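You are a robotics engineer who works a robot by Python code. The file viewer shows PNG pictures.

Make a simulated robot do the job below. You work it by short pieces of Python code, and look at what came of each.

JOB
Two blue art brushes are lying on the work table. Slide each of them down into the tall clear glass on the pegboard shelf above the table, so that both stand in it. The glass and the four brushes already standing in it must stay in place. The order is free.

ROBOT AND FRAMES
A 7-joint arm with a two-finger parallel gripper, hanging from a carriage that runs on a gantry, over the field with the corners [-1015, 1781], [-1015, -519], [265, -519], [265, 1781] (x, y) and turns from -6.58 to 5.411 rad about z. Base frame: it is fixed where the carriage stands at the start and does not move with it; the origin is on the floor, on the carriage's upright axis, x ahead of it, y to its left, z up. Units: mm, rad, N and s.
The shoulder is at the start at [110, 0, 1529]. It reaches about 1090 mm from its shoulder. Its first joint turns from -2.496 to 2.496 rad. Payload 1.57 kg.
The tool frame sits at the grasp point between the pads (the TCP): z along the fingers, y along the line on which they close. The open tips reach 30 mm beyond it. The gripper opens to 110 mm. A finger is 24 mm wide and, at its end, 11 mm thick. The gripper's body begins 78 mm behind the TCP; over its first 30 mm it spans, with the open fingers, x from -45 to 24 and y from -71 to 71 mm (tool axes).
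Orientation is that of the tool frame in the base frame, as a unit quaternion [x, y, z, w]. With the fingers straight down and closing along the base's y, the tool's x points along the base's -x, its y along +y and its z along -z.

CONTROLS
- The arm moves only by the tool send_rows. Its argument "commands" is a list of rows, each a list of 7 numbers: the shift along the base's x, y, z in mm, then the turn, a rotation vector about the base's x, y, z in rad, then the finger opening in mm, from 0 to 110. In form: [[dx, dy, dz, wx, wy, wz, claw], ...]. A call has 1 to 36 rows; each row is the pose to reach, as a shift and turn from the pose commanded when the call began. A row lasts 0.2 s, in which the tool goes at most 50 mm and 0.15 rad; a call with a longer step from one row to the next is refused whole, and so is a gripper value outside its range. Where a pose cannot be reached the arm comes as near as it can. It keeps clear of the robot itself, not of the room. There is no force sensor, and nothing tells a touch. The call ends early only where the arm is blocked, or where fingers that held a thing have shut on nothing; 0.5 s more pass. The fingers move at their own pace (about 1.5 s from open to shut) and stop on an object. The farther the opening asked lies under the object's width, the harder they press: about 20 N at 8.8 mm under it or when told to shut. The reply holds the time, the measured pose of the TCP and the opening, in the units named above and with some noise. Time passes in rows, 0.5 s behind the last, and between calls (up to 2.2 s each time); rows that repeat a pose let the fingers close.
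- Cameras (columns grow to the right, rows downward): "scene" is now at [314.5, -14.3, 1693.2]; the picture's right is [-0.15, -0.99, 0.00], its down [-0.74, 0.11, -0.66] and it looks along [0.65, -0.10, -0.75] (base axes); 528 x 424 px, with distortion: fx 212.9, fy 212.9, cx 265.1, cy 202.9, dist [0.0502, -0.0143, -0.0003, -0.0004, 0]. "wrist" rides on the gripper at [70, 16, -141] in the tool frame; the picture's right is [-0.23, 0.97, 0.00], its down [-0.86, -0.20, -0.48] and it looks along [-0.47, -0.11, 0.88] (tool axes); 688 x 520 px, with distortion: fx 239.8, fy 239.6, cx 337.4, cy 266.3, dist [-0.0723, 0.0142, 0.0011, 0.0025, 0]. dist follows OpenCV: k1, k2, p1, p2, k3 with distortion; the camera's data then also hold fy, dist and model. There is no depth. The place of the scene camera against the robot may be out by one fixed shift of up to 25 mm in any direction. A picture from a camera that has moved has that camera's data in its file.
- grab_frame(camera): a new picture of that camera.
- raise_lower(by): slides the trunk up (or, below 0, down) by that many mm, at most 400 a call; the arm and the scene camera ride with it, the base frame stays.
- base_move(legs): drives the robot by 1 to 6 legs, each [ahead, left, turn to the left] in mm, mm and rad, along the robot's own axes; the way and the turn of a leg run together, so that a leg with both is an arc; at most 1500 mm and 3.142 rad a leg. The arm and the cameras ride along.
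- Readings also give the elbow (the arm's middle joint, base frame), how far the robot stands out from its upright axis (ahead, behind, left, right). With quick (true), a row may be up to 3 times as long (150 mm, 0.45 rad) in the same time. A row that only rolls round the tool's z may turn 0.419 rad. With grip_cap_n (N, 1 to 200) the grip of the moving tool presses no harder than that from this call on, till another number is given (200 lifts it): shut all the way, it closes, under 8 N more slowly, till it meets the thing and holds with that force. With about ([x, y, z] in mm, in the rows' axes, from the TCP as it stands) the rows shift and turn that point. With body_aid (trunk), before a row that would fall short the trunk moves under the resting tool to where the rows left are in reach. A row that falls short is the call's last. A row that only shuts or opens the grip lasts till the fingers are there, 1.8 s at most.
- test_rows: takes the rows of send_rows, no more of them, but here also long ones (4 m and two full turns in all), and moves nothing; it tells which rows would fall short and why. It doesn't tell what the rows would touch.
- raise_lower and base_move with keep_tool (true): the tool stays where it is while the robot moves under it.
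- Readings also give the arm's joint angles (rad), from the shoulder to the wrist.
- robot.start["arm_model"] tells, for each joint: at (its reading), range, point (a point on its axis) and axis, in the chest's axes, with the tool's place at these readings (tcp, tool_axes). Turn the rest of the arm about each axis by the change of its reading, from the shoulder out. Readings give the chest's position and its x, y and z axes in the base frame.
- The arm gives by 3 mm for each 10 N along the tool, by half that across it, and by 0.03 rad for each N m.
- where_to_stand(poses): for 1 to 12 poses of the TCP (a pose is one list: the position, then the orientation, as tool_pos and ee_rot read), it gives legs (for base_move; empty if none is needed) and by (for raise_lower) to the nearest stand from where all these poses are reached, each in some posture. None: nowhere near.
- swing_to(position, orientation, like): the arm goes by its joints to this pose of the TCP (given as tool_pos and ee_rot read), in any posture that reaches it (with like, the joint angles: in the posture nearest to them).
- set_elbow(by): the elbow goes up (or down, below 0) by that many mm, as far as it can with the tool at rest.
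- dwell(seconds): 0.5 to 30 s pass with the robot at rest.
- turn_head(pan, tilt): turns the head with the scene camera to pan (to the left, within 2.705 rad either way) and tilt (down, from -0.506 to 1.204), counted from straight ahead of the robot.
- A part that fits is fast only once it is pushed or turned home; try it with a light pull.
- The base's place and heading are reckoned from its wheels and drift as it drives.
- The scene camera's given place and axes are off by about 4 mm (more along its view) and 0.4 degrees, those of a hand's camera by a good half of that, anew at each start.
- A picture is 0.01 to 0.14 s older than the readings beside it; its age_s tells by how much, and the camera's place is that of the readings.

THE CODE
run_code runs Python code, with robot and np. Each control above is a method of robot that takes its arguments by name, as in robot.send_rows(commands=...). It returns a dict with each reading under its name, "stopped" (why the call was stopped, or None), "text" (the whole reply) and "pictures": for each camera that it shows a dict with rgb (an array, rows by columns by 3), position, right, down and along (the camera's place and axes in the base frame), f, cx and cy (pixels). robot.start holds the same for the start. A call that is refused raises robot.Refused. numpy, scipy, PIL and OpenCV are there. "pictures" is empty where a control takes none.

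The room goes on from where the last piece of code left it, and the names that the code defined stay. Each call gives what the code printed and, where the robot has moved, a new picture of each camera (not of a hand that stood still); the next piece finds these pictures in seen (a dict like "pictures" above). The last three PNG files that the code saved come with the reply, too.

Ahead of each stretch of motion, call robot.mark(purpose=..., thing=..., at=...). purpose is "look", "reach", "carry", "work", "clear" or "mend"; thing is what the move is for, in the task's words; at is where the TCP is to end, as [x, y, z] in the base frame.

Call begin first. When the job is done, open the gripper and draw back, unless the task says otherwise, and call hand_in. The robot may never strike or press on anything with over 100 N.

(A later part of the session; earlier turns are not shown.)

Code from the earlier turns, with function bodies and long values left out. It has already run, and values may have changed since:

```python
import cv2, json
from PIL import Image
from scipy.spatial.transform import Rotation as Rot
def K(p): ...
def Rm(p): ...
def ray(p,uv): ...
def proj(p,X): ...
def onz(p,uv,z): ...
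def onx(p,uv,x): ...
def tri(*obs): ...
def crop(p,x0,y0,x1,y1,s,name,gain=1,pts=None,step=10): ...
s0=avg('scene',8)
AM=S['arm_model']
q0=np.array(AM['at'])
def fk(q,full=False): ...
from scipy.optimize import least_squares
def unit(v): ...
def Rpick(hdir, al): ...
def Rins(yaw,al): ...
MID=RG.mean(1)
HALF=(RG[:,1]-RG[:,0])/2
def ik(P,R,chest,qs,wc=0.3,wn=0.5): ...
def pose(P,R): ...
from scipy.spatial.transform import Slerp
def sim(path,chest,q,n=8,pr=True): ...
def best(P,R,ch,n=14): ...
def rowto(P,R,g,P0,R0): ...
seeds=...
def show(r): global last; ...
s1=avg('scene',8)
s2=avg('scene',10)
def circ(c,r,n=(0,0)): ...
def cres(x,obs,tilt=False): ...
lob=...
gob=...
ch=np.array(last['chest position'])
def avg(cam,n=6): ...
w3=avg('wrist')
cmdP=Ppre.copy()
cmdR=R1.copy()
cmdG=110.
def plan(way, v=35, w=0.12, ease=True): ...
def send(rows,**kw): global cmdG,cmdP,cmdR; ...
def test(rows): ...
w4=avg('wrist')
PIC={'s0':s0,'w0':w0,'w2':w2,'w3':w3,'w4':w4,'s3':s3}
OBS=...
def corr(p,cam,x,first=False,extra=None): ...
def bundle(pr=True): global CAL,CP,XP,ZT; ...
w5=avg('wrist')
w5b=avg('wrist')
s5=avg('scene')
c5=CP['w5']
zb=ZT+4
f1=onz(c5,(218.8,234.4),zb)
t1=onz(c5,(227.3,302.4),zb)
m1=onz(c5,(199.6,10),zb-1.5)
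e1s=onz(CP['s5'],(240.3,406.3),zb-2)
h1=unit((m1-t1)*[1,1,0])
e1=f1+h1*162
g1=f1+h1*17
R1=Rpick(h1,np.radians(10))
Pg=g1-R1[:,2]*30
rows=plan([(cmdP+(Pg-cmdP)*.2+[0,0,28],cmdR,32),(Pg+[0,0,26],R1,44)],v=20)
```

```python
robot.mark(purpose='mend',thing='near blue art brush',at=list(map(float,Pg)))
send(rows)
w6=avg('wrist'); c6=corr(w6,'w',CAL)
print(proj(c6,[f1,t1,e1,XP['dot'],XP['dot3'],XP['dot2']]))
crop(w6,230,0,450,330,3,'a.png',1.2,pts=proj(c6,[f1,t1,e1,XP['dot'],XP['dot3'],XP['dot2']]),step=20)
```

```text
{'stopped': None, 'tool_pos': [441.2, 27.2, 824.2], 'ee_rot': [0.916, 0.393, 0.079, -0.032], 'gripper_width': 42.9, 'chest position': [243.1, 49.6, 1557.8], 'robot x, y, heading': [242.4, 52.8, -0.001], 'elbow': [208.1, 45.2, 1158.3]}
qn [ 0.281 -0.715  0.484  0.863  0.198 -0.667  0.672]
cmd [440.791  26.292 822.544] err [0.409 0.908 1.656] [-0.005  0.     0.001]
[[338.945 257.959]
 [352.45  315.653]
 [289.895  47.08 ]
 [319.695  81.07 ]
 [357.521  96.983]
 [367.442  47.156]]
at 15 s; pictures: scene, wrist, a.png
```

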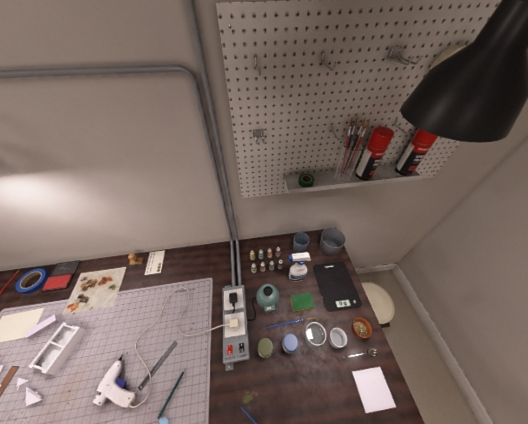

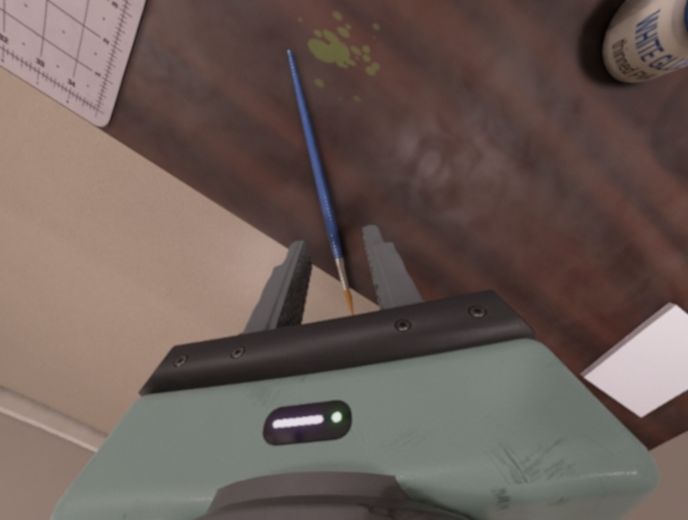

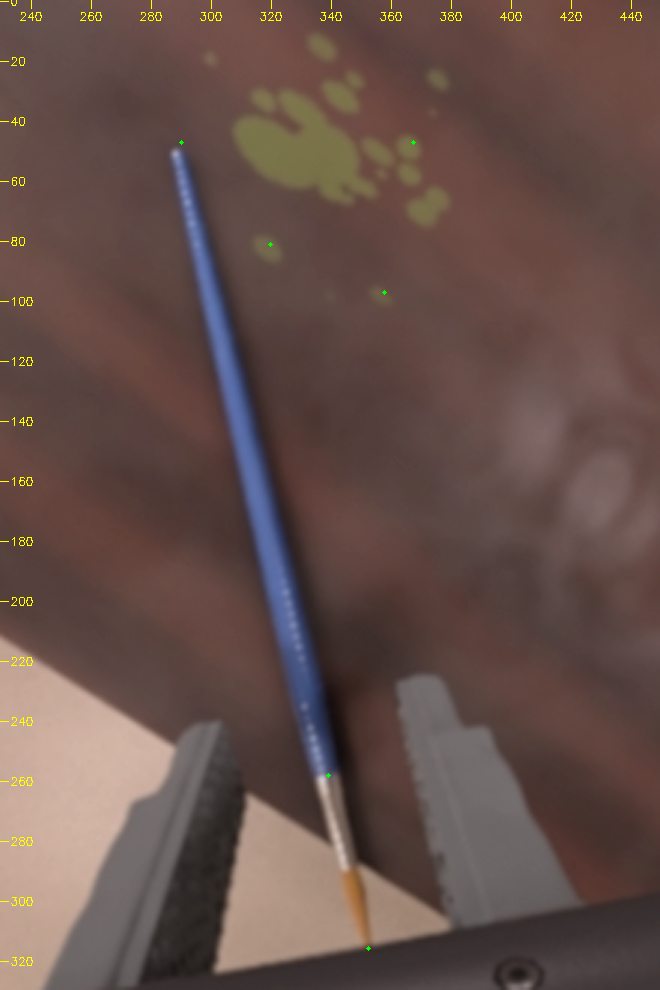

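```python
PIC['w6']=w6
OBS['dot']['w6']=(318.6,82.5);OBS['dot3']['w6']=(356.5,97.8);OBS['dot2']['w6']=(365.6,48.7)
OBS['nfer']={'w5':(218.8,234.4),'w6':(338.7,258.3)}; OBS['nbri']={'w5':(223,271.8),'w6':(345.7,288.8)}
OBS['paperNL']['w6']=(581.5,375.5);OBS['paperFL']['w6']=(672,303.5)
bundle(False); print(XP['nfer'],XP['nbri'],XP['b1fer'],XP['paperNL'])
FLAT=['dot','dot2','dot3']
bundle(False); print(XP['nfer'],XP['nbri'],XP['b1fer'],XP['paperNL'])
```

```text
cal [ 0.655 11.813 -6.059  0.001 -0.006 -0.003  0.929 -3.404  0.179  0.002  0.003 -0.001  0.528 -2.321  0.002] zt 763.3345041906721 +- 2.2811710296103453 cost 16.2602614642924
[432.694  17.699 768.552] [411.386  -4.308 768.382] [485.556 -64.186 767.391] [ 469.964 -285.038  763.35 ]
cal [ 0.672 11.92  -5.849  0.001 -0.006 -0.004  0.83  -3.447  0.145  0.002  0.004 -0.001  0.582 -2.29   0.002] zt 762.7478841777933 +- 2.649721965672506 cost 16.164067076155696
[432.509  17.65  768.148] [411.168  -4.41  768.008] [485.621 -64.223 767.741] [ 470.023 -285.009  763.68 ]
at 15 s; pictures: none, as the robot has not moved
```

```python
Pg[2]=794.5
robot.mark(purpose='reach',thing='near blue art brush',at=list(map(float,Pg)))
send(plan([(Pg,R1,cmdG)],v=8))
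w7=avg('wrist'); c7=corr(w7,'w',CAL)
print(cmdR.T@(w7['position']-cmdP))
crop(w7,280,200,400,320,7,'a.png',1.5,pts=proj(c7,[XP['nfer'],XP['nbri']]))
```

```text
{'stopped': None, 'tool_pos': [442.3, 26.1, 795.3], 'ee_rot': [0.915, 0.394, 0.08, -0.033], 'gripper_width': 42.9, 'chest position': [243.1, 49.7, 1557.8], 'robot x, y, heading': [242.4, 52.8, -0.001], 'elbow': [212.6, 46.3, 1146.5]}
qn [ 0.224 -0.696  0.347  0.788  0.165 -0.636  0.663]
cmd [440.791  26.292 794.5  ] err [ 1.509 -0.192  0.8  ] [-0.003 -0.001  0.004]
[  70.073   16.697 -140.161]
at 16 s; pictures: scene, wrist, a.png
```

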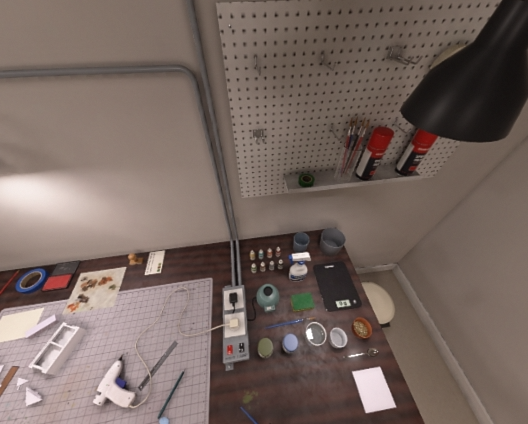

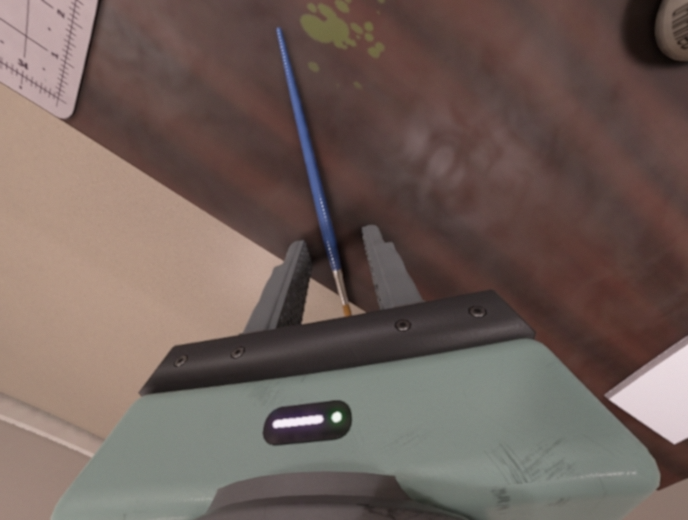

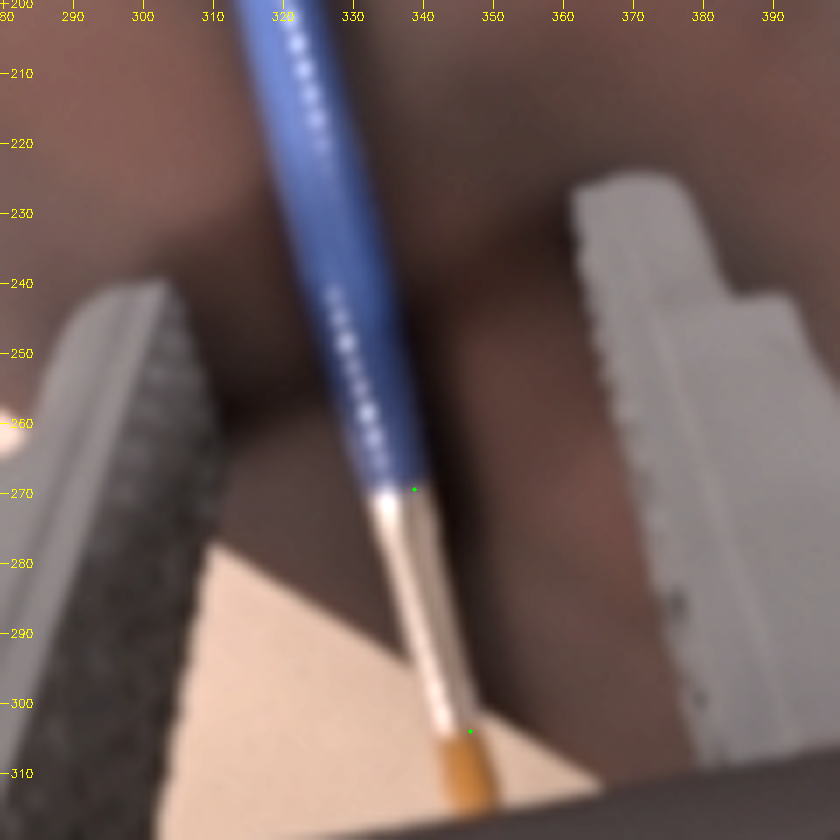

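```python
d=-cmdR[:,1]*1.5+h1*2+[0,0,-1.5]
send([list(d)+[0,0,0,36],list(d)+[0,0,0,0]],grip_cap_n=15)
w8=avg('wrist')
print(cmdR.T@(w8['position']-cmdP))
crop(w8,280,200,400,320,7,'a.png',1.5)
```

```text
{'stopped': None, 'tool_pos': [442.8, 28.1, 792.9], 'ee_rot': [0.916, 0.393, 0.08, -0.032], 'gripper_width': 8.2, 'chest position': [243.1, 49.6, 1557.8], 'robot x, y, heading': [242.4, 52.8, -0.001], 'elbow': [212.7, 49.1, 1140.4]}
qn [ 0.217 -0.698  0.321  0.788  0.158 -0.636  0.663]
cmd [441.086  28.775 793.   ] err [ 1.714 -0.675 -0.1  ] [-0.004 -0.002  0.001]
[  71.018   17.913 -140.299]
at 18 s; pictures: scene, wrist, a.png
```

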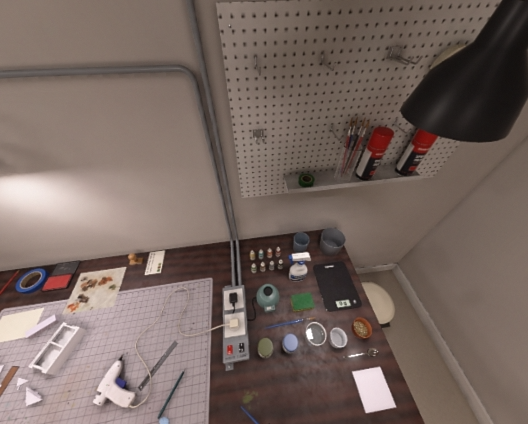

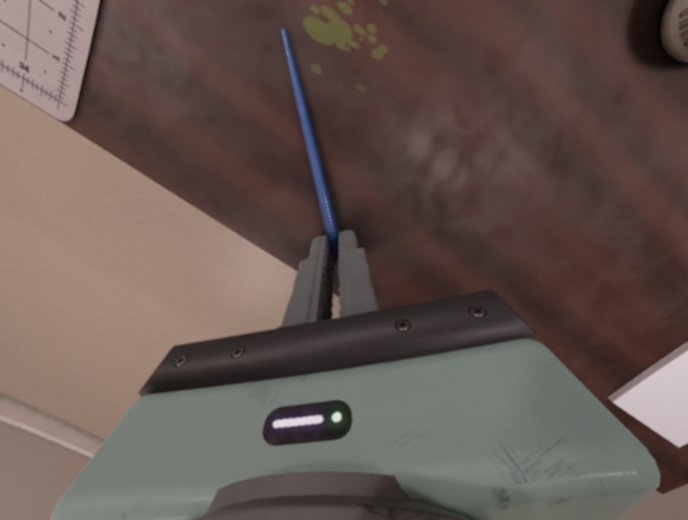

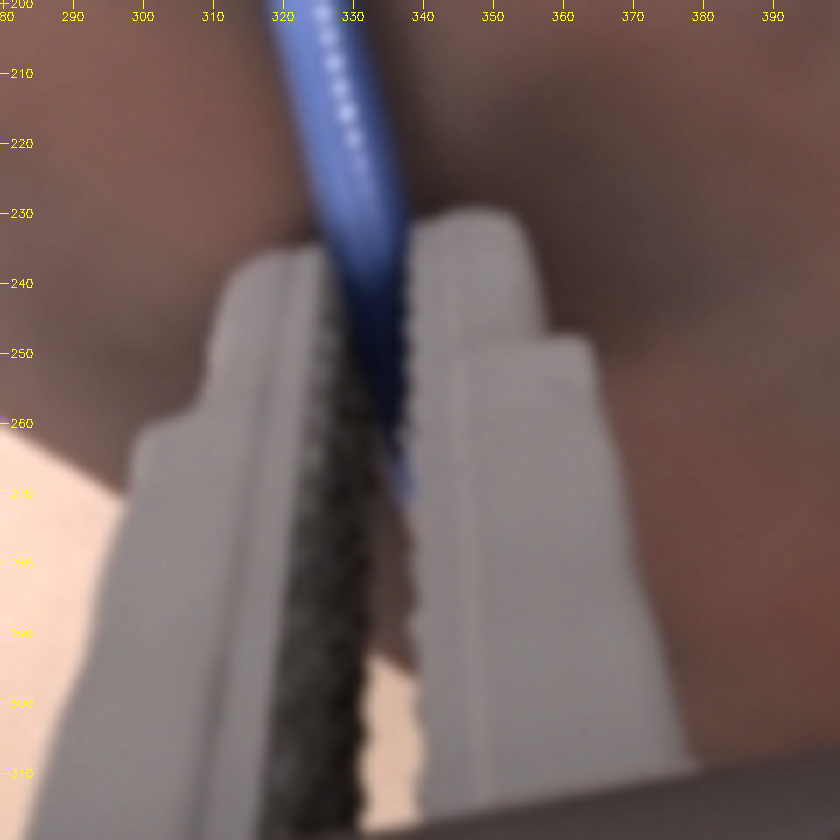

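```python
Pgr,Rgr=cmdP.copy(),cmdR.copy()
robot.mark(purpose='carry',thing='near blue art brush',at=[1108,-355,1392])
rows=plan([(cmdP+[3,0,15],cmdR,0),(cmdP+[55,-10,70],cmdR,0)],v=18)
if test(rows): send(rows)
w9=avg('wrist'); s9=avg('scene')
a=np.hstack([w8['rgb'][10:290,265:365],w9['rgb'][10:290,265:365]]); Image.fromarray(cv2.resize(a,None,fx=3.5,fy=3.5,interpolation=cv2.INTER_CUBIC)).save('a.png')
```

```text
7 every row is in reach
{'stopped': None, 'tool_pos': [495.3, 17.8, 862.9], 'ee_rot': [0.916, 0.393, 0.08, -0.032], 'gripper_width': 8.2, 'chest position': [243.1, 49.6, 1558.1], 'robot x, y, heading': [242.4, 52.8, -0.001], 'elbow': [253.5, 41.9, 1152.7]}
qn [ 0.265 -0.656  0.353  0.945  0.171 -0.801  0.68 ]
cmd [496.086  18.775 863.   ] err [-0.786 -0.975 -0.1  ] [-0.004 -0.002  0.001]
at 20 s; pictures: scene, wrist, a.png
```

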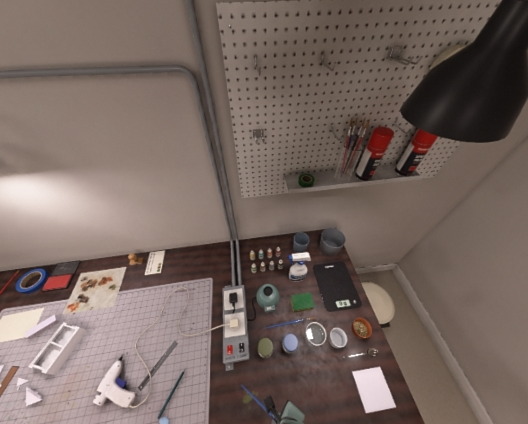

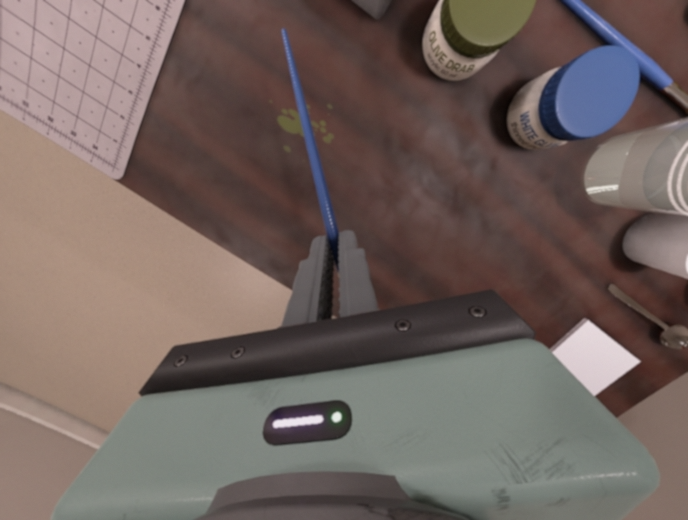

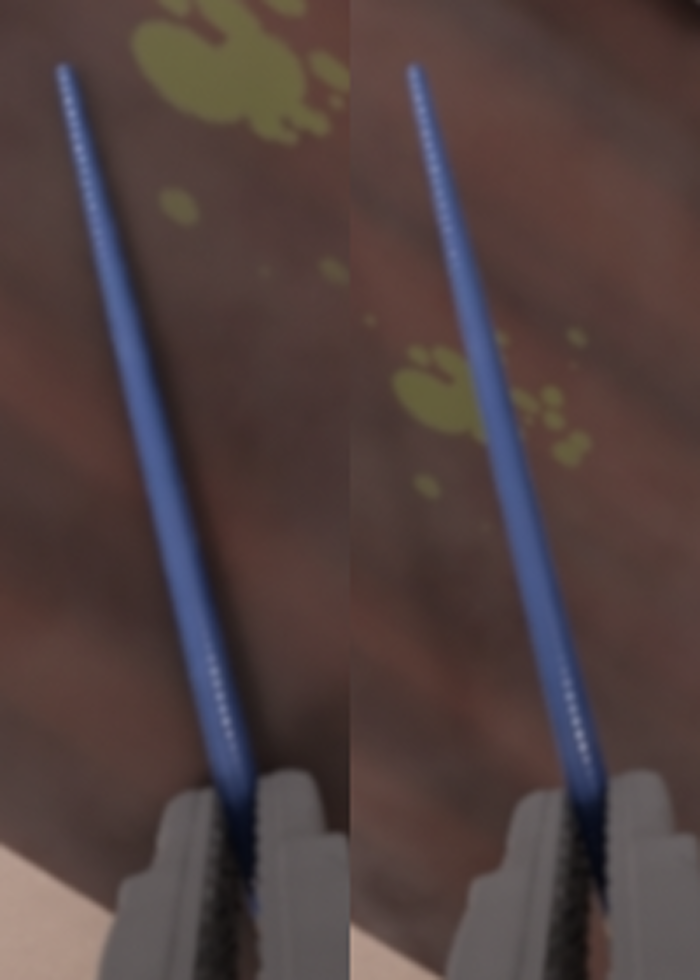

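```python
FLAT=['dot','dot2','dot3','paperFL','paperNL']
CAMT=np.array([70,16.8,-140.]); RCT=Rot.from_matrix([PIC[k]['R'].T@Rm(PIC[k]) for k in('w3','w4','w5','w6')]+[w['R'].T@Rm(w) for w in(w7,w8,w9)]).mean().as_matrix()
print([w['R'].T@(w['position']-w['P']) for w in(w3,w4,w5,w6,w7,w8,w9)])
def toolof(w):
    R=Rm(w)@RCT.T; return w['position']-R@CAMT,R
c8=corr(w8,'w',CAL); E=onz(c8,(282.2,28),765); P,R=toolof(w8); ET=R.T@(E-P); print('end in tool',ET)
P,R=toolof(w9); print(proj(corr(s9,'s',CAL),P+R@ET))
crop(s9,225,370,325,424,9,'a.png',1.3,pts=proj(corr(s9,'s',CAL),[P+R@ET,P+R@[0,0,27]]))
C0,C1,C2=corr(s0,'s',CAL,True),corr(s1,'s',CAL,True),corr(s2,'s',CAL)
LAMP=least_squares(cres,[826,-287,1646,68],args=([(C1,lob[0][1]),(C2,lob[1][1])],)).x
GL=least_squares(cres,[1152,-355,1375,32],args=([(C0,gob[0][1]),(C2,gob[1][1])],)).x
print(LAMP,GL)
def lampd(q):
    P,R,pts=fk(q,True); pts=np.vstack([pts[1:],P])+ch
    X=np.vstack([np.linspace(a,b,12) for a,b in zip(pts,pts[1:])])
    dr=np.maximum(np.linalg.norm(X[:,:2]-LAMP[:2],axis=1)-LAMP[3],0); dz=np.maximum(LAMP[2]-X[:,2],0)
    return np.hypot(dr,dz).min()
Ri=Rins(0,np.radians(2)); Eat=GL[:3]+[-62,-5,18]; Pi=Eat-Ri@ET; print(Pi)
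qc=np.array(last['joint angles']); qi,e=ik(Pi,Ri,ch,MID+HALF*np.array(seeds[5]),wc=2,wn=.05); print(e,(qi-MID)/HALF)
for t in np.linspace(0,1,11):
    q=qc+(qi-qc)*t; P,R,pts=fk(q,True); print(P+ch,P+ch+R@ET,R[:,2],pts[3]+ch,round(lampd(q)))
for q in best(Pi,Ri,ch,20): print((q-MID)/HALF,fk(q,True)[2][3]+ch,lampd(q))
```

```text
[array([  70.501,   15.776, -138.909]), array([  69.964,   17.142, -139.732]), array([  70.014,   16.962, -139.473]), array([  67.208,   17.916, -138.135]), array([  68.806,   16.032, -139.585]), array([  70.024,   16.89 , -140.601]), array([  70.568,   15.489, -139.396])]
end in tool [142.956  -0.656  53.904]
[[240.013 384.912]]
[ 827.795 -271.769 1641.225   67.77 ] [1153.81  -349.31  1372.003   32.247]
[1042.928 -353.654 1534.753]
0.00417400699619931 [ 0.216  0.625  0.346  0.323  0.359 -0.619 -0.115]
[395.242   1.906 918.934] [497.841 111.424 890.266] [ 0.118  0.123 -0.985] [ 146.574   28.291 1200.7  ] 453
[471.817 -51.996 898.73 ] [553.426  74.555 872.892] [ 0.232  0.078 -0.97 ] [ 194.466   -9.282 1157.602] 453
[ 554.477 -107.476  896.89 ] [612.914  30.403 866.604] [ 0.349  0.037 -0.936] [ 249.323  -50.141 1127.42 ] 453
[ 640.28  -162.18   914.752] [676.093 -19.639 873.013] [ 0.466  0.002 -0.885] [ 309.011  -92.448 1111.422] 452
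[ 725.927 -213.767  952.882] [742.37  -73.834 893.797] [ 0.58  -0.027 -0.814] [ 371.148 -134.353 1110.284] 452
[ 807.895 -260.015 1011.023] [ 810.628 -130.119  930.635] [ 0.688 -0.048 -0.724] [ 433.208 -174.082 1124.063] 452
[ 882.579 -298.922 1088.062] [ 879.085 -186.134  985.061] [ 0.786 -0.059 -0.615] [ 492.624 -210.01  1152.191] 414
[ 946.463 -328.8   1182.044] [ 945.176 -239.272 1058.246] [ 0.87  -0.061 -0.489] [ 546.902 -240.726 1193.503] 346
[ 996.28  -348.353 1290.22 ] [1005.507 -286.792 1150.693] [ 0.936 -0.052 -0.347] [ 593.729 -265.094 1246.282] 270
[1029.189 -356.749 1409.134] [1055.937 -325.968 1261.893] [ 0.98  -0.031 -0.195] [ 631.081 -282.288 1308.331] 187
[1042.928 -353.653 1534.751] [1091.812 -354.31  1390.001] [ 0.999 -0.    -0.035] [ 657.306 -291.827 1377.064] 100
[ 0.216  0.625  0.346  0.323  0.359 -0.619 -0.115] [ 657.307 -291.829 1377.063] 99.66153798754445
[ 0.402  0.643 -0.289  0.28   0.236 -0.597 -0.128] [ 649.707 -288.134 1385.894] 99.66132167951667
[ 0.023  0.658  0.606 -0.039 -0.677  0.434  0.753] [ 733.13  -182.052 1404.122] 99.65587024563136
at 20 s; pictures: a.png
```

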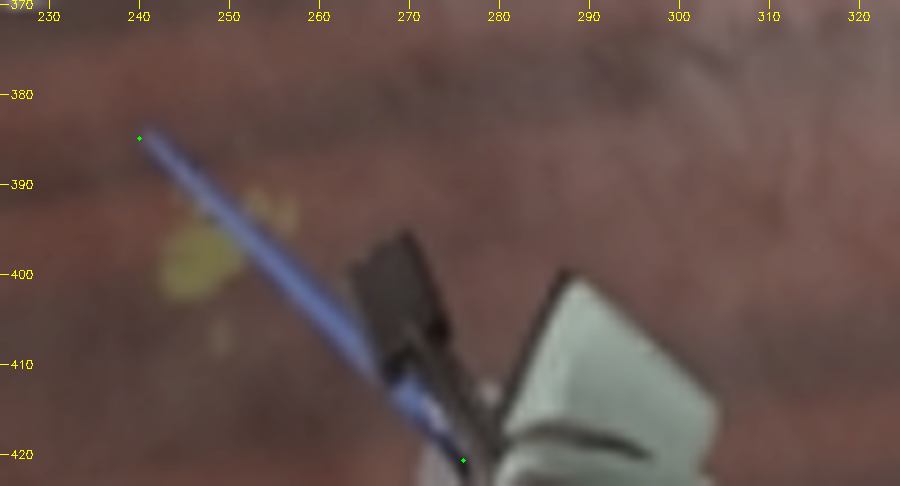

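```python
ex,ey,ez=np.eye(3)
CHAIN=[(0,-ez,85)]+[(1,-ey,65)]*3+[(2,-ex,65)]*2+[(3,-ey,65)]*4+[(4,-ez,70)]+[(5,-ey,60)]*3+[(6,-ez,173)]
RT0=np.eye(3)
def rv(a,t):
    Kx=np.array([[0,-a[2],a[1]],[a[2],0,-a[0]],[-a[1],a[0],0]]); return np.eye(3)+np.sin(t)*Kx+(1-np.cos(t))*Kx@Kx
def fk(q,full=False):
    P=np.array([110,0,85.]);R=np.eye(3);pts=[]
    for j,a,l in CHAIN:
        pts.append(P); R=R@rv(a,q[j]); P=P-R[:,2]*l
    return (P,R@RT0,np.array(pts)) if full else (P,R@RT0)
P,R,pts=fk(q0,True); print(P,AM['tcp']); RT0=R.T@np.array(AM['tool_axes']).T; print(RT0); RT0=RT0.round()
P,R,pts=fk(qc,True); print(P+ch,pts[9]+ch,last['tool_pos'],last['elbow'])
qi,e=ik(Pi,Ri,ch,MID+HALF*np.array(seeds[5]),wc=2,wn=.05); print(e,(qi-MID)/HALF)
for t in np.linspace(0,1,11):
    q=qc+(qi-qc)*t; P,R,pts=fk(q,True); print(P+ch,P+ch+R@ET,R[:,2],pts[9]+ch,round(lampd(q)))
for q in best(Pi,Ri,ch,20): print((q-MID)/HALF,fk(q,True)[2][9]+ch,lampd(q))
```

```text
[ 456.183 -535.091 -437.613] [455.5, -532.1, -444.1]
[[-1.  0.  0.]
 [ 0.  1. -0.]
 [-0. -0. -1.]]
[496.996  17.887 869.773] [ 251.982   43.177 1151.462] [495.3, 17.8, 862.9] [253.5, 41.9, 1152.7]
0.001629455076868888 [ 0.251  0.47   0.277  0.314  0.392 -0.53  -0.186]
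[496.996  17.887 869.773] [599.596 127.408 841.119] [ 0.118  0.124 -0.985] [ 251.982   43.177 1151.462] 513
[570.412 -32.541 877.898] [651.369  95.002 855.059] [ 0.237  0.099 -0.967] [ 294.985    6.569 1138.698] 513
[644.959 -83.097 899.998] [701.626  56.606 875.209] [ 0.357  0.076 -0.931] [ 339.948  -30.787 1134.48 ] 513
[ 718.699 -132.562  936.478] [751.506  12.55  901.71 ] [ 0.477  0.053 -0.877] [ 385.799  -68.037 1139.09 ] 513
[ 789.561 -179.699  987.318] [802.073 -36.545 935.424] [ 0.593  0.033 -0.805] [ 431.425 -104.322 1152.588] 473
[ 855.415 -223.299 1052.034] [853.976 -89.7   977.926] [ 0.701  0.016 -0.713] [ 475.702 -138.799 1174.808] 422
[ 914.169 -262.226 1129.666] [ 907.093 -145.527 1031.31 ] [ 0.798  0.002 -0.603] [ 517.523 -170.666 1205.364] 367
[ 963.86  -295.467 1218.786] [ 960.257 -202.205 1097.823] [ 0.879 -0.007 -0.477] [ 555.826 -199.179 1243.65 ] 309
[1002.759 -322.174 1317.534] [1011.14  -257.538 1179.351] [ 0.941 -0.011 -0.338] [ 589.625 -223.672 1288.863] 245
[1029.454 -341.706 1423.689] [1056.356 -309.073 1276.876] [ 0.982 -0.008 -0.189] [ 618.033 -243.576 1340.013] 174
[1042.928 -353.653 1534.753] [1091.811 -354.309 1390.002] [ 0.999 -0.    -0.035] [ 640.289 -258.43  1395.95 ] 100
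[ 0.251  0.47   0.276  0.314  0.392 -0.53  -0.186] [ 640.292 -258.431 1395.947] 99.63665068269454
[ 0.149  0.473  0.605  0.238 -0.618  0.507  0.835] [ 633.563 -250.132 1408.461] 99.64568723826243
[-0.695 -0.914  0.81  -0.88   0.174  0.485  0.805] [ 627.479 -241.754 1422.463] 99.66396585242609
[-0.703 -0.911  0.792 -0.892 -0.923 -0.491 -0.24 ] [ 629.292 -241.286 1420.715] 99.664982296632
at 20 s; pictures: none, as the robot has not moved
```

```python
CHAIN[10:14]=[(4,-ez,60),(5,-ey,65),(5,-ey,65),(5,-ey,60)]
print(fk(q0)[0],fk(qc)[0]+ch)
def jpath(qa,qb,Pb,Rb,ga,gb,n=20,Pa=None,Ra=None):
    Pa=cmdP if Pa is None else Pa; Ra=cmdR if Ra is None else Ra
    A,RA=fk(qa);B,RB=fk(qb); da=Pa-A-ch; db=Pb-B-ch
    ra=Rot.from_matrix(Ra@RA.T).as_rotvec(); rb=Rot.from_matrix(Rb@RB.T).as_rotvec(); out=[]
    for t in np.linspace(0,1,n+1)[1:]:
        P,R=fk(qa+(qb-qa)*t); out.append((P+ch+da*(1-t)+db*t,Rot.from_rotvec(ra*(1-t)+rb*t).as_matrix()@R,ga+(gb-ga)*t))
    return out
Eat=GL[:3]+[-70,-5,8]; Pi=Eat-Ri@ET
qi,e=ik(Pi,Ri,ch,qi,wc=2,wn=.05)
rows=plan(jpath(qc,qi,Pi,Ri,0,0),v=38,w=.11)
if test(rows):
    send(rows); w10=avg('wrist'); s10=avg('scene',10)
    c=corr(w10,'w',CAL); crop(w10,200,0,400,260,4,'a.png',1.2,pts=proj(c,circ(GL[:3],GL[3])[::30]),step=20)
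    P,R=toolof(w10); crop(s10,320,90,470,210,7,'b.png',1.6,pts=proj(corr(s10,'s',CAL),[P+R@ET,P+R@[0,0,27]]))
```

```text
[ 455.071 -531.839 -443.825] [495.031  19.628 862.417]
28 every row is in reach
{'stopped': None, 'tool_pos': [1034.8, -353.9, 1523.5], 'ee_rot': [-0.002, 0.72, 0.0, 0.694], 'gripper_width': 8.4, 'chest position': [243.1, 49.7, 1557.3], 'robot x, y, heading': [242.4, 52.8, -0.001], 'elbow': [624.6, -261.3, 1389.5]}
qn [ 0.223  0.446  0.403  0.321  0.432 -0.523 -0.188]
cmd [1034.928 -353.654 1524.753] err [-0.128 -0.246 -1.253] [-0.003  0.002  0.003]
at 26 s; pictures: scene, wrist, a.png, b.png
```

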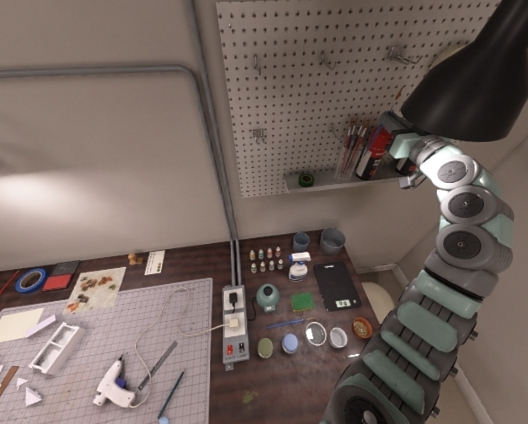

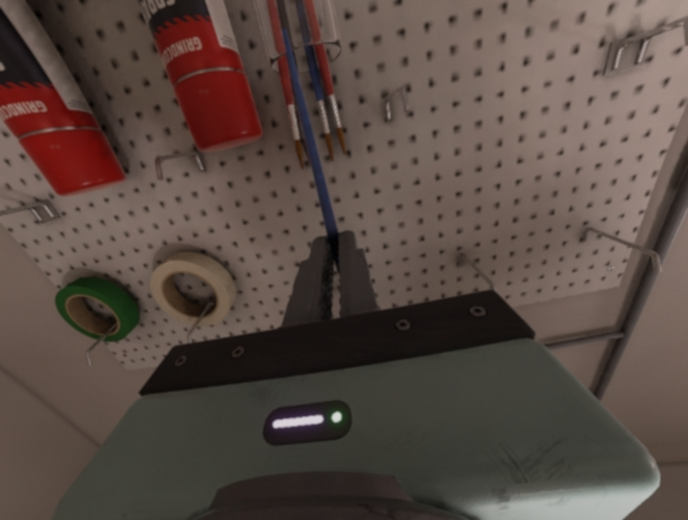

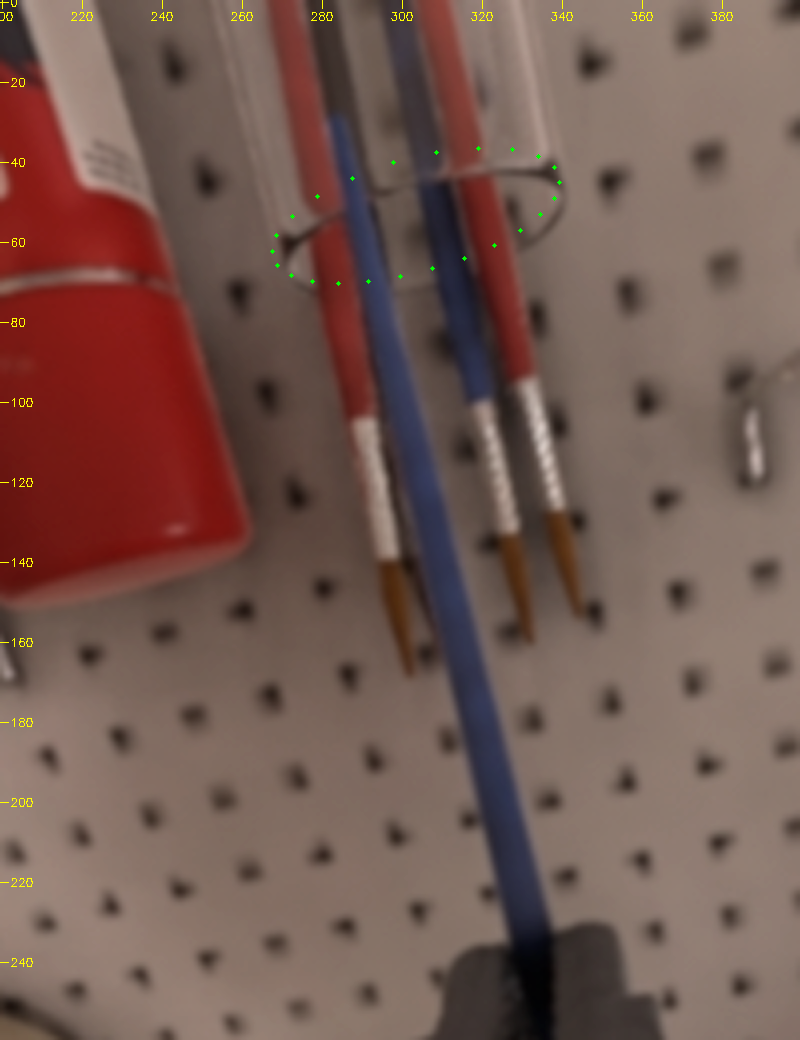

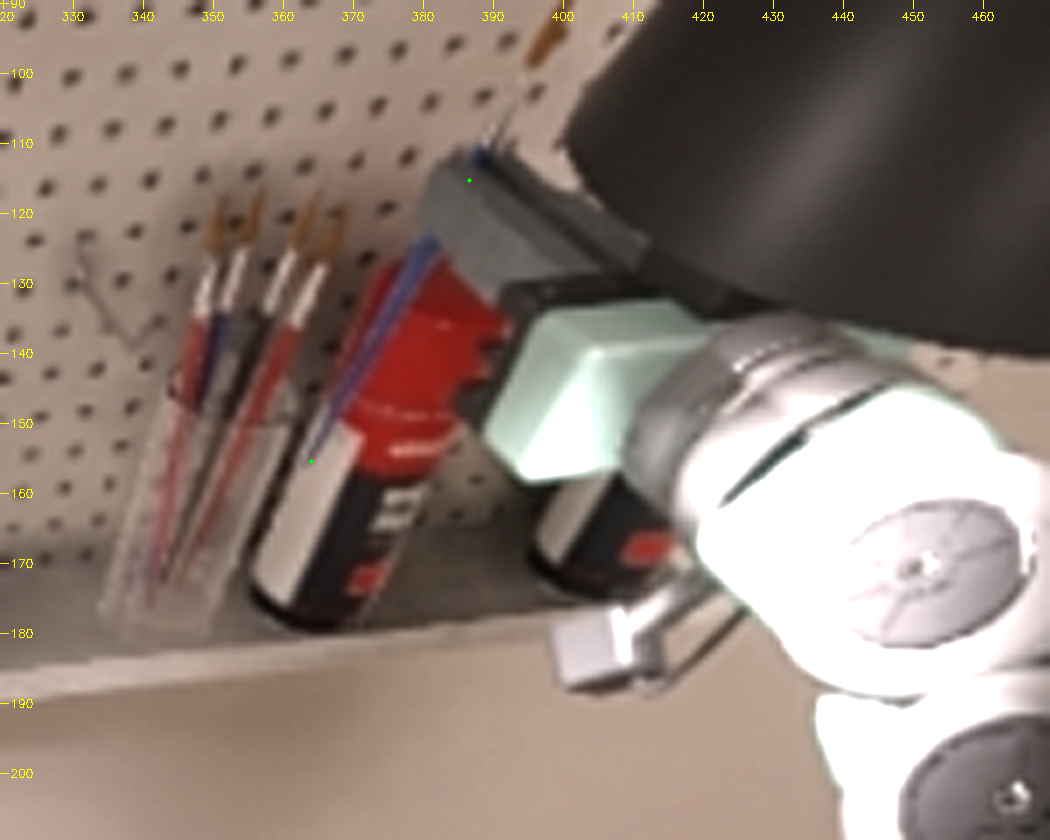

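```python
PIC['w10']=w10;PIC['s10']=s10
OBS['hook'].update(s10=(331.6,123.3))
OBS['f1']={'s0':(320.5,73.3),'s10':(348,135.3),'w10':(330.3,93.8)}
OBS['f2']={'s0':(323.4,72.3),'s10':(351.5,133.8),'w10':(319.7,99.5)}
OBS['f4']={'s0':(332,73.3),'s10':(361.6,136),'w10':(290.2,103.7)}
OBS['f3']={'s0':(328.8,72.7),'s10':(357.6,134.3)}
OBS['g1']={'s0':(321.1,63.7),'s10':(350,125.6),'w10':(338.3,127)}
OBS['g2']={'s0':(325,62.5),'s10':(354.2,124.8),'w10':(327.3,132.8)}
OBS['g4']={'s0':(335,63.6),'s10':(365.6,127.2),'w10':(296.8,139.2)}
OBS['held']={'s10':(363.2,156.3),'w10':(283.3,28.3)}
bundle(False)
for k in('f1','f2','f3','f4','g1','g2','g4','held'): print(k,XP[k],{c:round(float(np.linalg.norm(proj(CP[c],XP[k])[0]-uv)),1) for c,uv in OBS[k].items()})
P,R=toolof(w10); print(R.T@(XP['held']-P),ET, cmdR.T@(XP['held']-cmdP))
rimw=[(272,59.5),(284,52),(297,46.5),(312,43),(326,41.5),(337,43.5),(340.3,49),(336,56),(331,60),(271,69.5),(276,71.8),(268.5,65)]
s=least_squares(cres,GL,args=([(CP['s0'],gob[0][1]),(CP['s10'],gob[1][1]),(CP['w10'],rimw)],)); GL=s.x; print(GL,s.fun)
crop(w10,240,0,360,110,8,'a.png',1.6,pts=proj(CP['w10'],circ(GL[:3],GL[3])[::30]))
crop(s10,325,110,385,190,12,'b.png',1.7,pts=np.vstack([proj(CP['s10'],circ(GL[:3],GL[3])[::45]),proj(CP['s10'],circ(GL[:3]-[0,0,150],GL[3]-2)[::45])]))
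```

```text
cal [-1.415 13.176 -4.177  0.003 -0.005 -0.004  0.816 -3.344 -0.502  0.002  0.003 -0.001  0.329 -2.627  0.002] zt 763.8637478398363 +- 2.1708016685016247 cost 18.065897115291158
f1 [1173.298 -332.976 1402.306] {'s0': 0.2, 's10': 0.4, 'w10': 0.1}
f2 [1175.263 -344.538 1404.427] {'s0': 0.1, 's10': 0.1, 'w10': 0.1}
f3 [1169.506 -363.88  1404.141] {'s0': 0.0, 's10': 0.0}
f4 [1157.264 -372.119 1404.401] {'s0': 0.3, 's10': 0.1, 'w10': 0.1}
g1 [1179.432 -331.703 1432.793] {'s0': 0.4, 's10': 0.2, 'w10': 0.1}
g2 [1177.017 -344.314 1435.808] {'s0': 0.2, 's10': 0.2, 'w10': 0.0}
g4 [1157.167 -374.661 1435.709] {'s0': 0.0, 's10': 0.1, 'w10': 0.0}
held [1083.73 -354.57 1377.02] {'s10': 0.2, 'w10': 0.0}
[143.595  -0.247  54.904] [142.956  -0.656  53.904] [145.941  -0.917  53.929]
[1154.399 -349.156 1374.378   32.063] [0.943 0.225 0.38  0.014 0.09  0.327 0.064 0.282 0.129 0.377 0.012 0.13  0.538 0.587 0.635 0.827 0.173 0.537 0.201 0.273 0.26  0.346 0.769 0.972]
at 26 s; pictures: a.png, b.png
```

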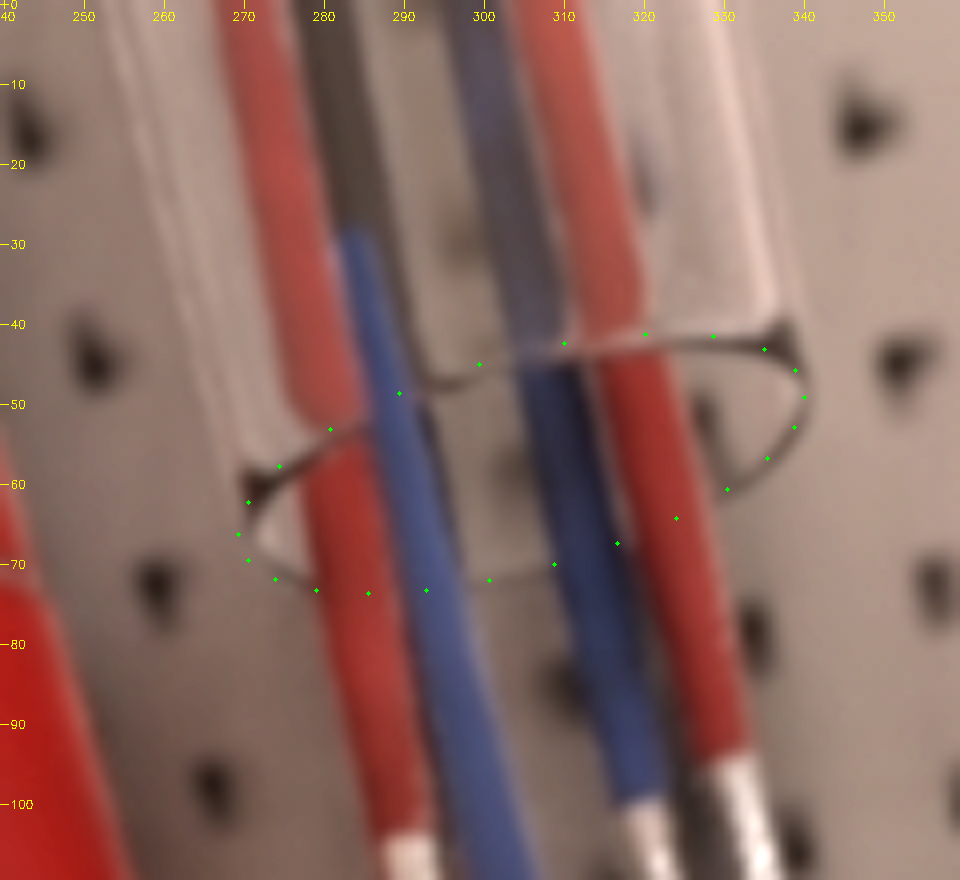

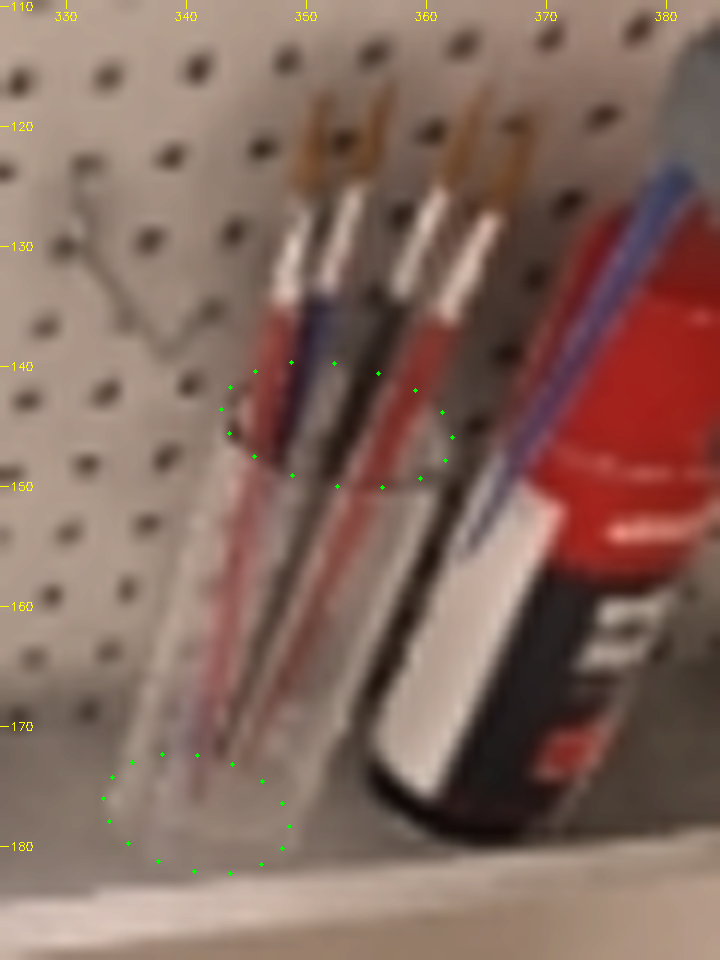

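```python
print([onz(CP['s10'],uv,1233) for uv in((340.6,175.8),(342.5,173),(344,174.5))])
ET=np.array([144.5,-0.5,54.4]); GT=np.array([0,0,28.5])
def Rfor(b,yaw=0):
    bt=unit(GT-ET); R=Rins(yaw,np.arctan2(-bt[2],-bt[0])); v=R@bt; b=unit(b); a=np.cross(v,b)
    return Rot.from_rotvec(a/np.linalg.norm(a)*np.arccos(v@b)).as_matrix()@R
Efin=np.array([1144.5,-354,1246]); Rim=np.array([1138,-362,1374.4]); Rf=Rfor(Rim-Efin)
Rh=Slerp([0,1],Rot.from_matrix([cmdR,Rf]))(.35).as_matrix()
way=[(np.array([1110,-355,1390])-cmdR@ET,cmdR,0),(np.array([1139,-356,1388])-cmdR@ET,cmdR,0),(np.array([1141,-356,1362])-Rh@ET,Rh,0)]
rows=plan(way,v=12)
if test(rows+[rowto(Efin-Rf@ET,Rf,0,cmdP,cmdR)]):
    send(rows); w11=avg('wrist'); s11=avg('scene',10)
    c=corr(w11,'w',CAL); crop(w11,220,0,380,170,6,'a.png',1.5,pts=proj(c,np.vstack([circ(GL[:3],GL[3])[::30],[XP[k] for k in('f1','f2','f4','g1','g2','g4')]])),step=20)
    crop(s11,325,95,405,190,10,'b.png',1.7,pts=proj(corr(s11,'s',CAL),[cmdP+cmdR@ET]))
```

```text
[array([1153.611, -345.449, 1233.   ]), array([1168.686, -359.311, 1233.   ]), array([1159.027, -361.71 , 1233.   ])]
9 every row is in reach
{'stopped': None, 'tool_pos': [1096.6, -358.5, 1509.8], 'ee_rot': [0.005, 0.73, 0.008, 0.683], 'gripper_width': 8.4, 'chest position': [243.1, 49.7, 1557.3], 'robot x, y, heading': [242.4, 52.9, -0.001], 'elbow': [679.6, -245.1, 1415.0]}
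qn [ 0.204  0.54   0.317  0.147  0.402 -0.492 -0.24 ]
cmd [1096.408 -358.947 1509.793] err [0.192 0.447 0.007] [-0.004 -0.001  0.002]
at 28 s; pictures: scene, wrist, a.png, b.png
```

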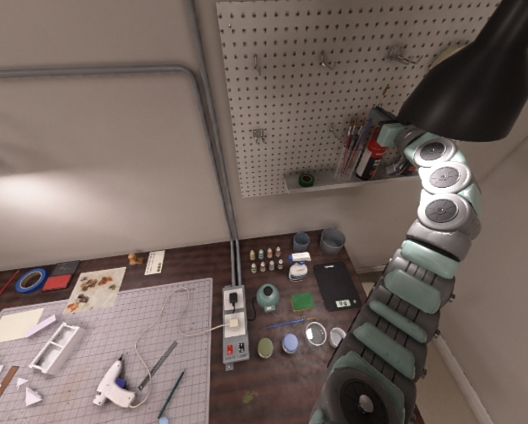

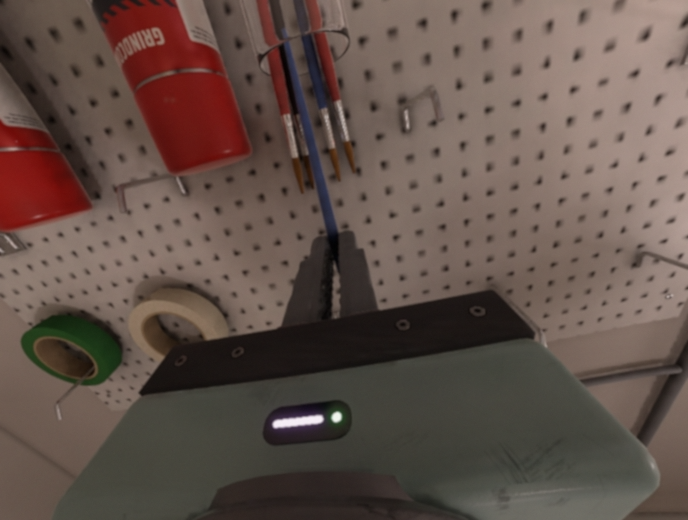

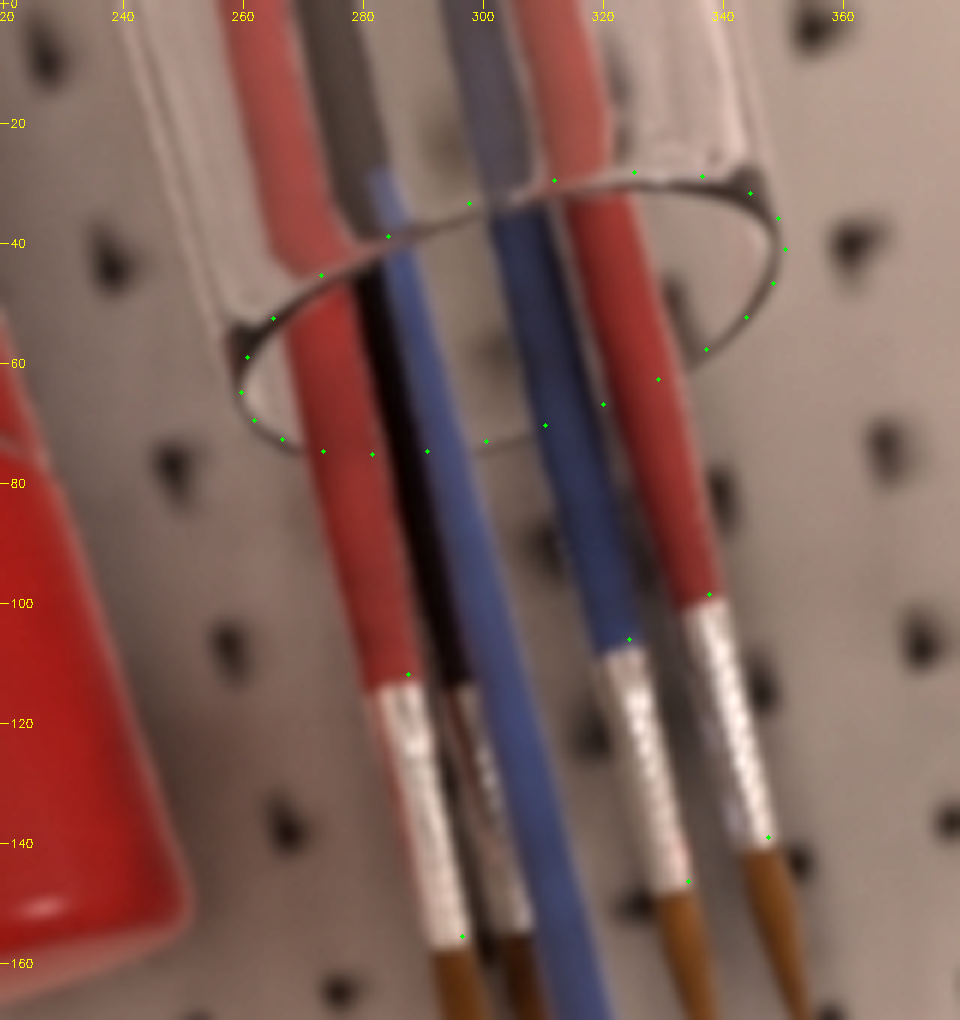

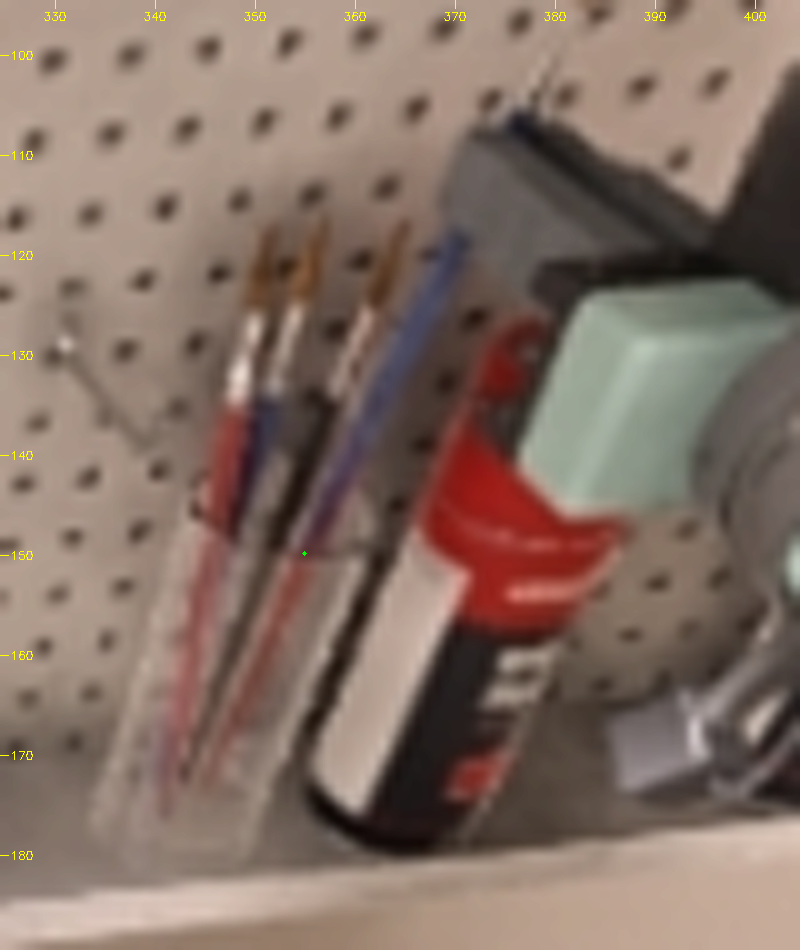

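```python
Efin=np.array([1144.5,-354,1247])
rows=plan([(np.array([1142.5,-355,1310])-Rf@ET,Rf,0),(Efin+[0,0,12]-Rf@ET,Rf,0),(Efin-Rf@ET,Rf,0)],v=12)
send(rows); w12=avg('wrist'); s12=avg('scene',10)
c=corr(w12,'w',CAL); crop(w12,220,0,420,320,3,'a.png',1.6,pts=proj(c,np.vstack([circ(GL[:3],GL[3])[::30],circ(GL[:3]-[0,0,150],30)[::30]])),step=20)
crop(w12,230,0,340,90,9,'c.png',1.8)
crop(s12,325,95,405,190,10,'b.png',1.7,pts=proj(corr(s12,'s',CAL),[cmdP+cmdR@ET]))
```

```text
{'stopped': None, 'tool_pos': [1110.2, -363.0, 1397.0], 'ee_rot': [0.02, 0.75, 0.024, 0.66], 'gripper_width': 8.4, 'chest position': [243.1, 49.6, 1557.5], 'robot x, y, heading': [242.4, 52.8, -0.001], 'elbow': [674.9, -240.4, 1365.6]}
qn [ 0.209  0.489  0.269  0.063  0.427 -0.447 -0.298]
cmd [1108.821 -363.405 1396.928] err [1.379 0.405 0.072] [-0.003  0.001 -0.   ]
at 31 s; pictures: scene, wrist, a.png, c.png, b.png
```

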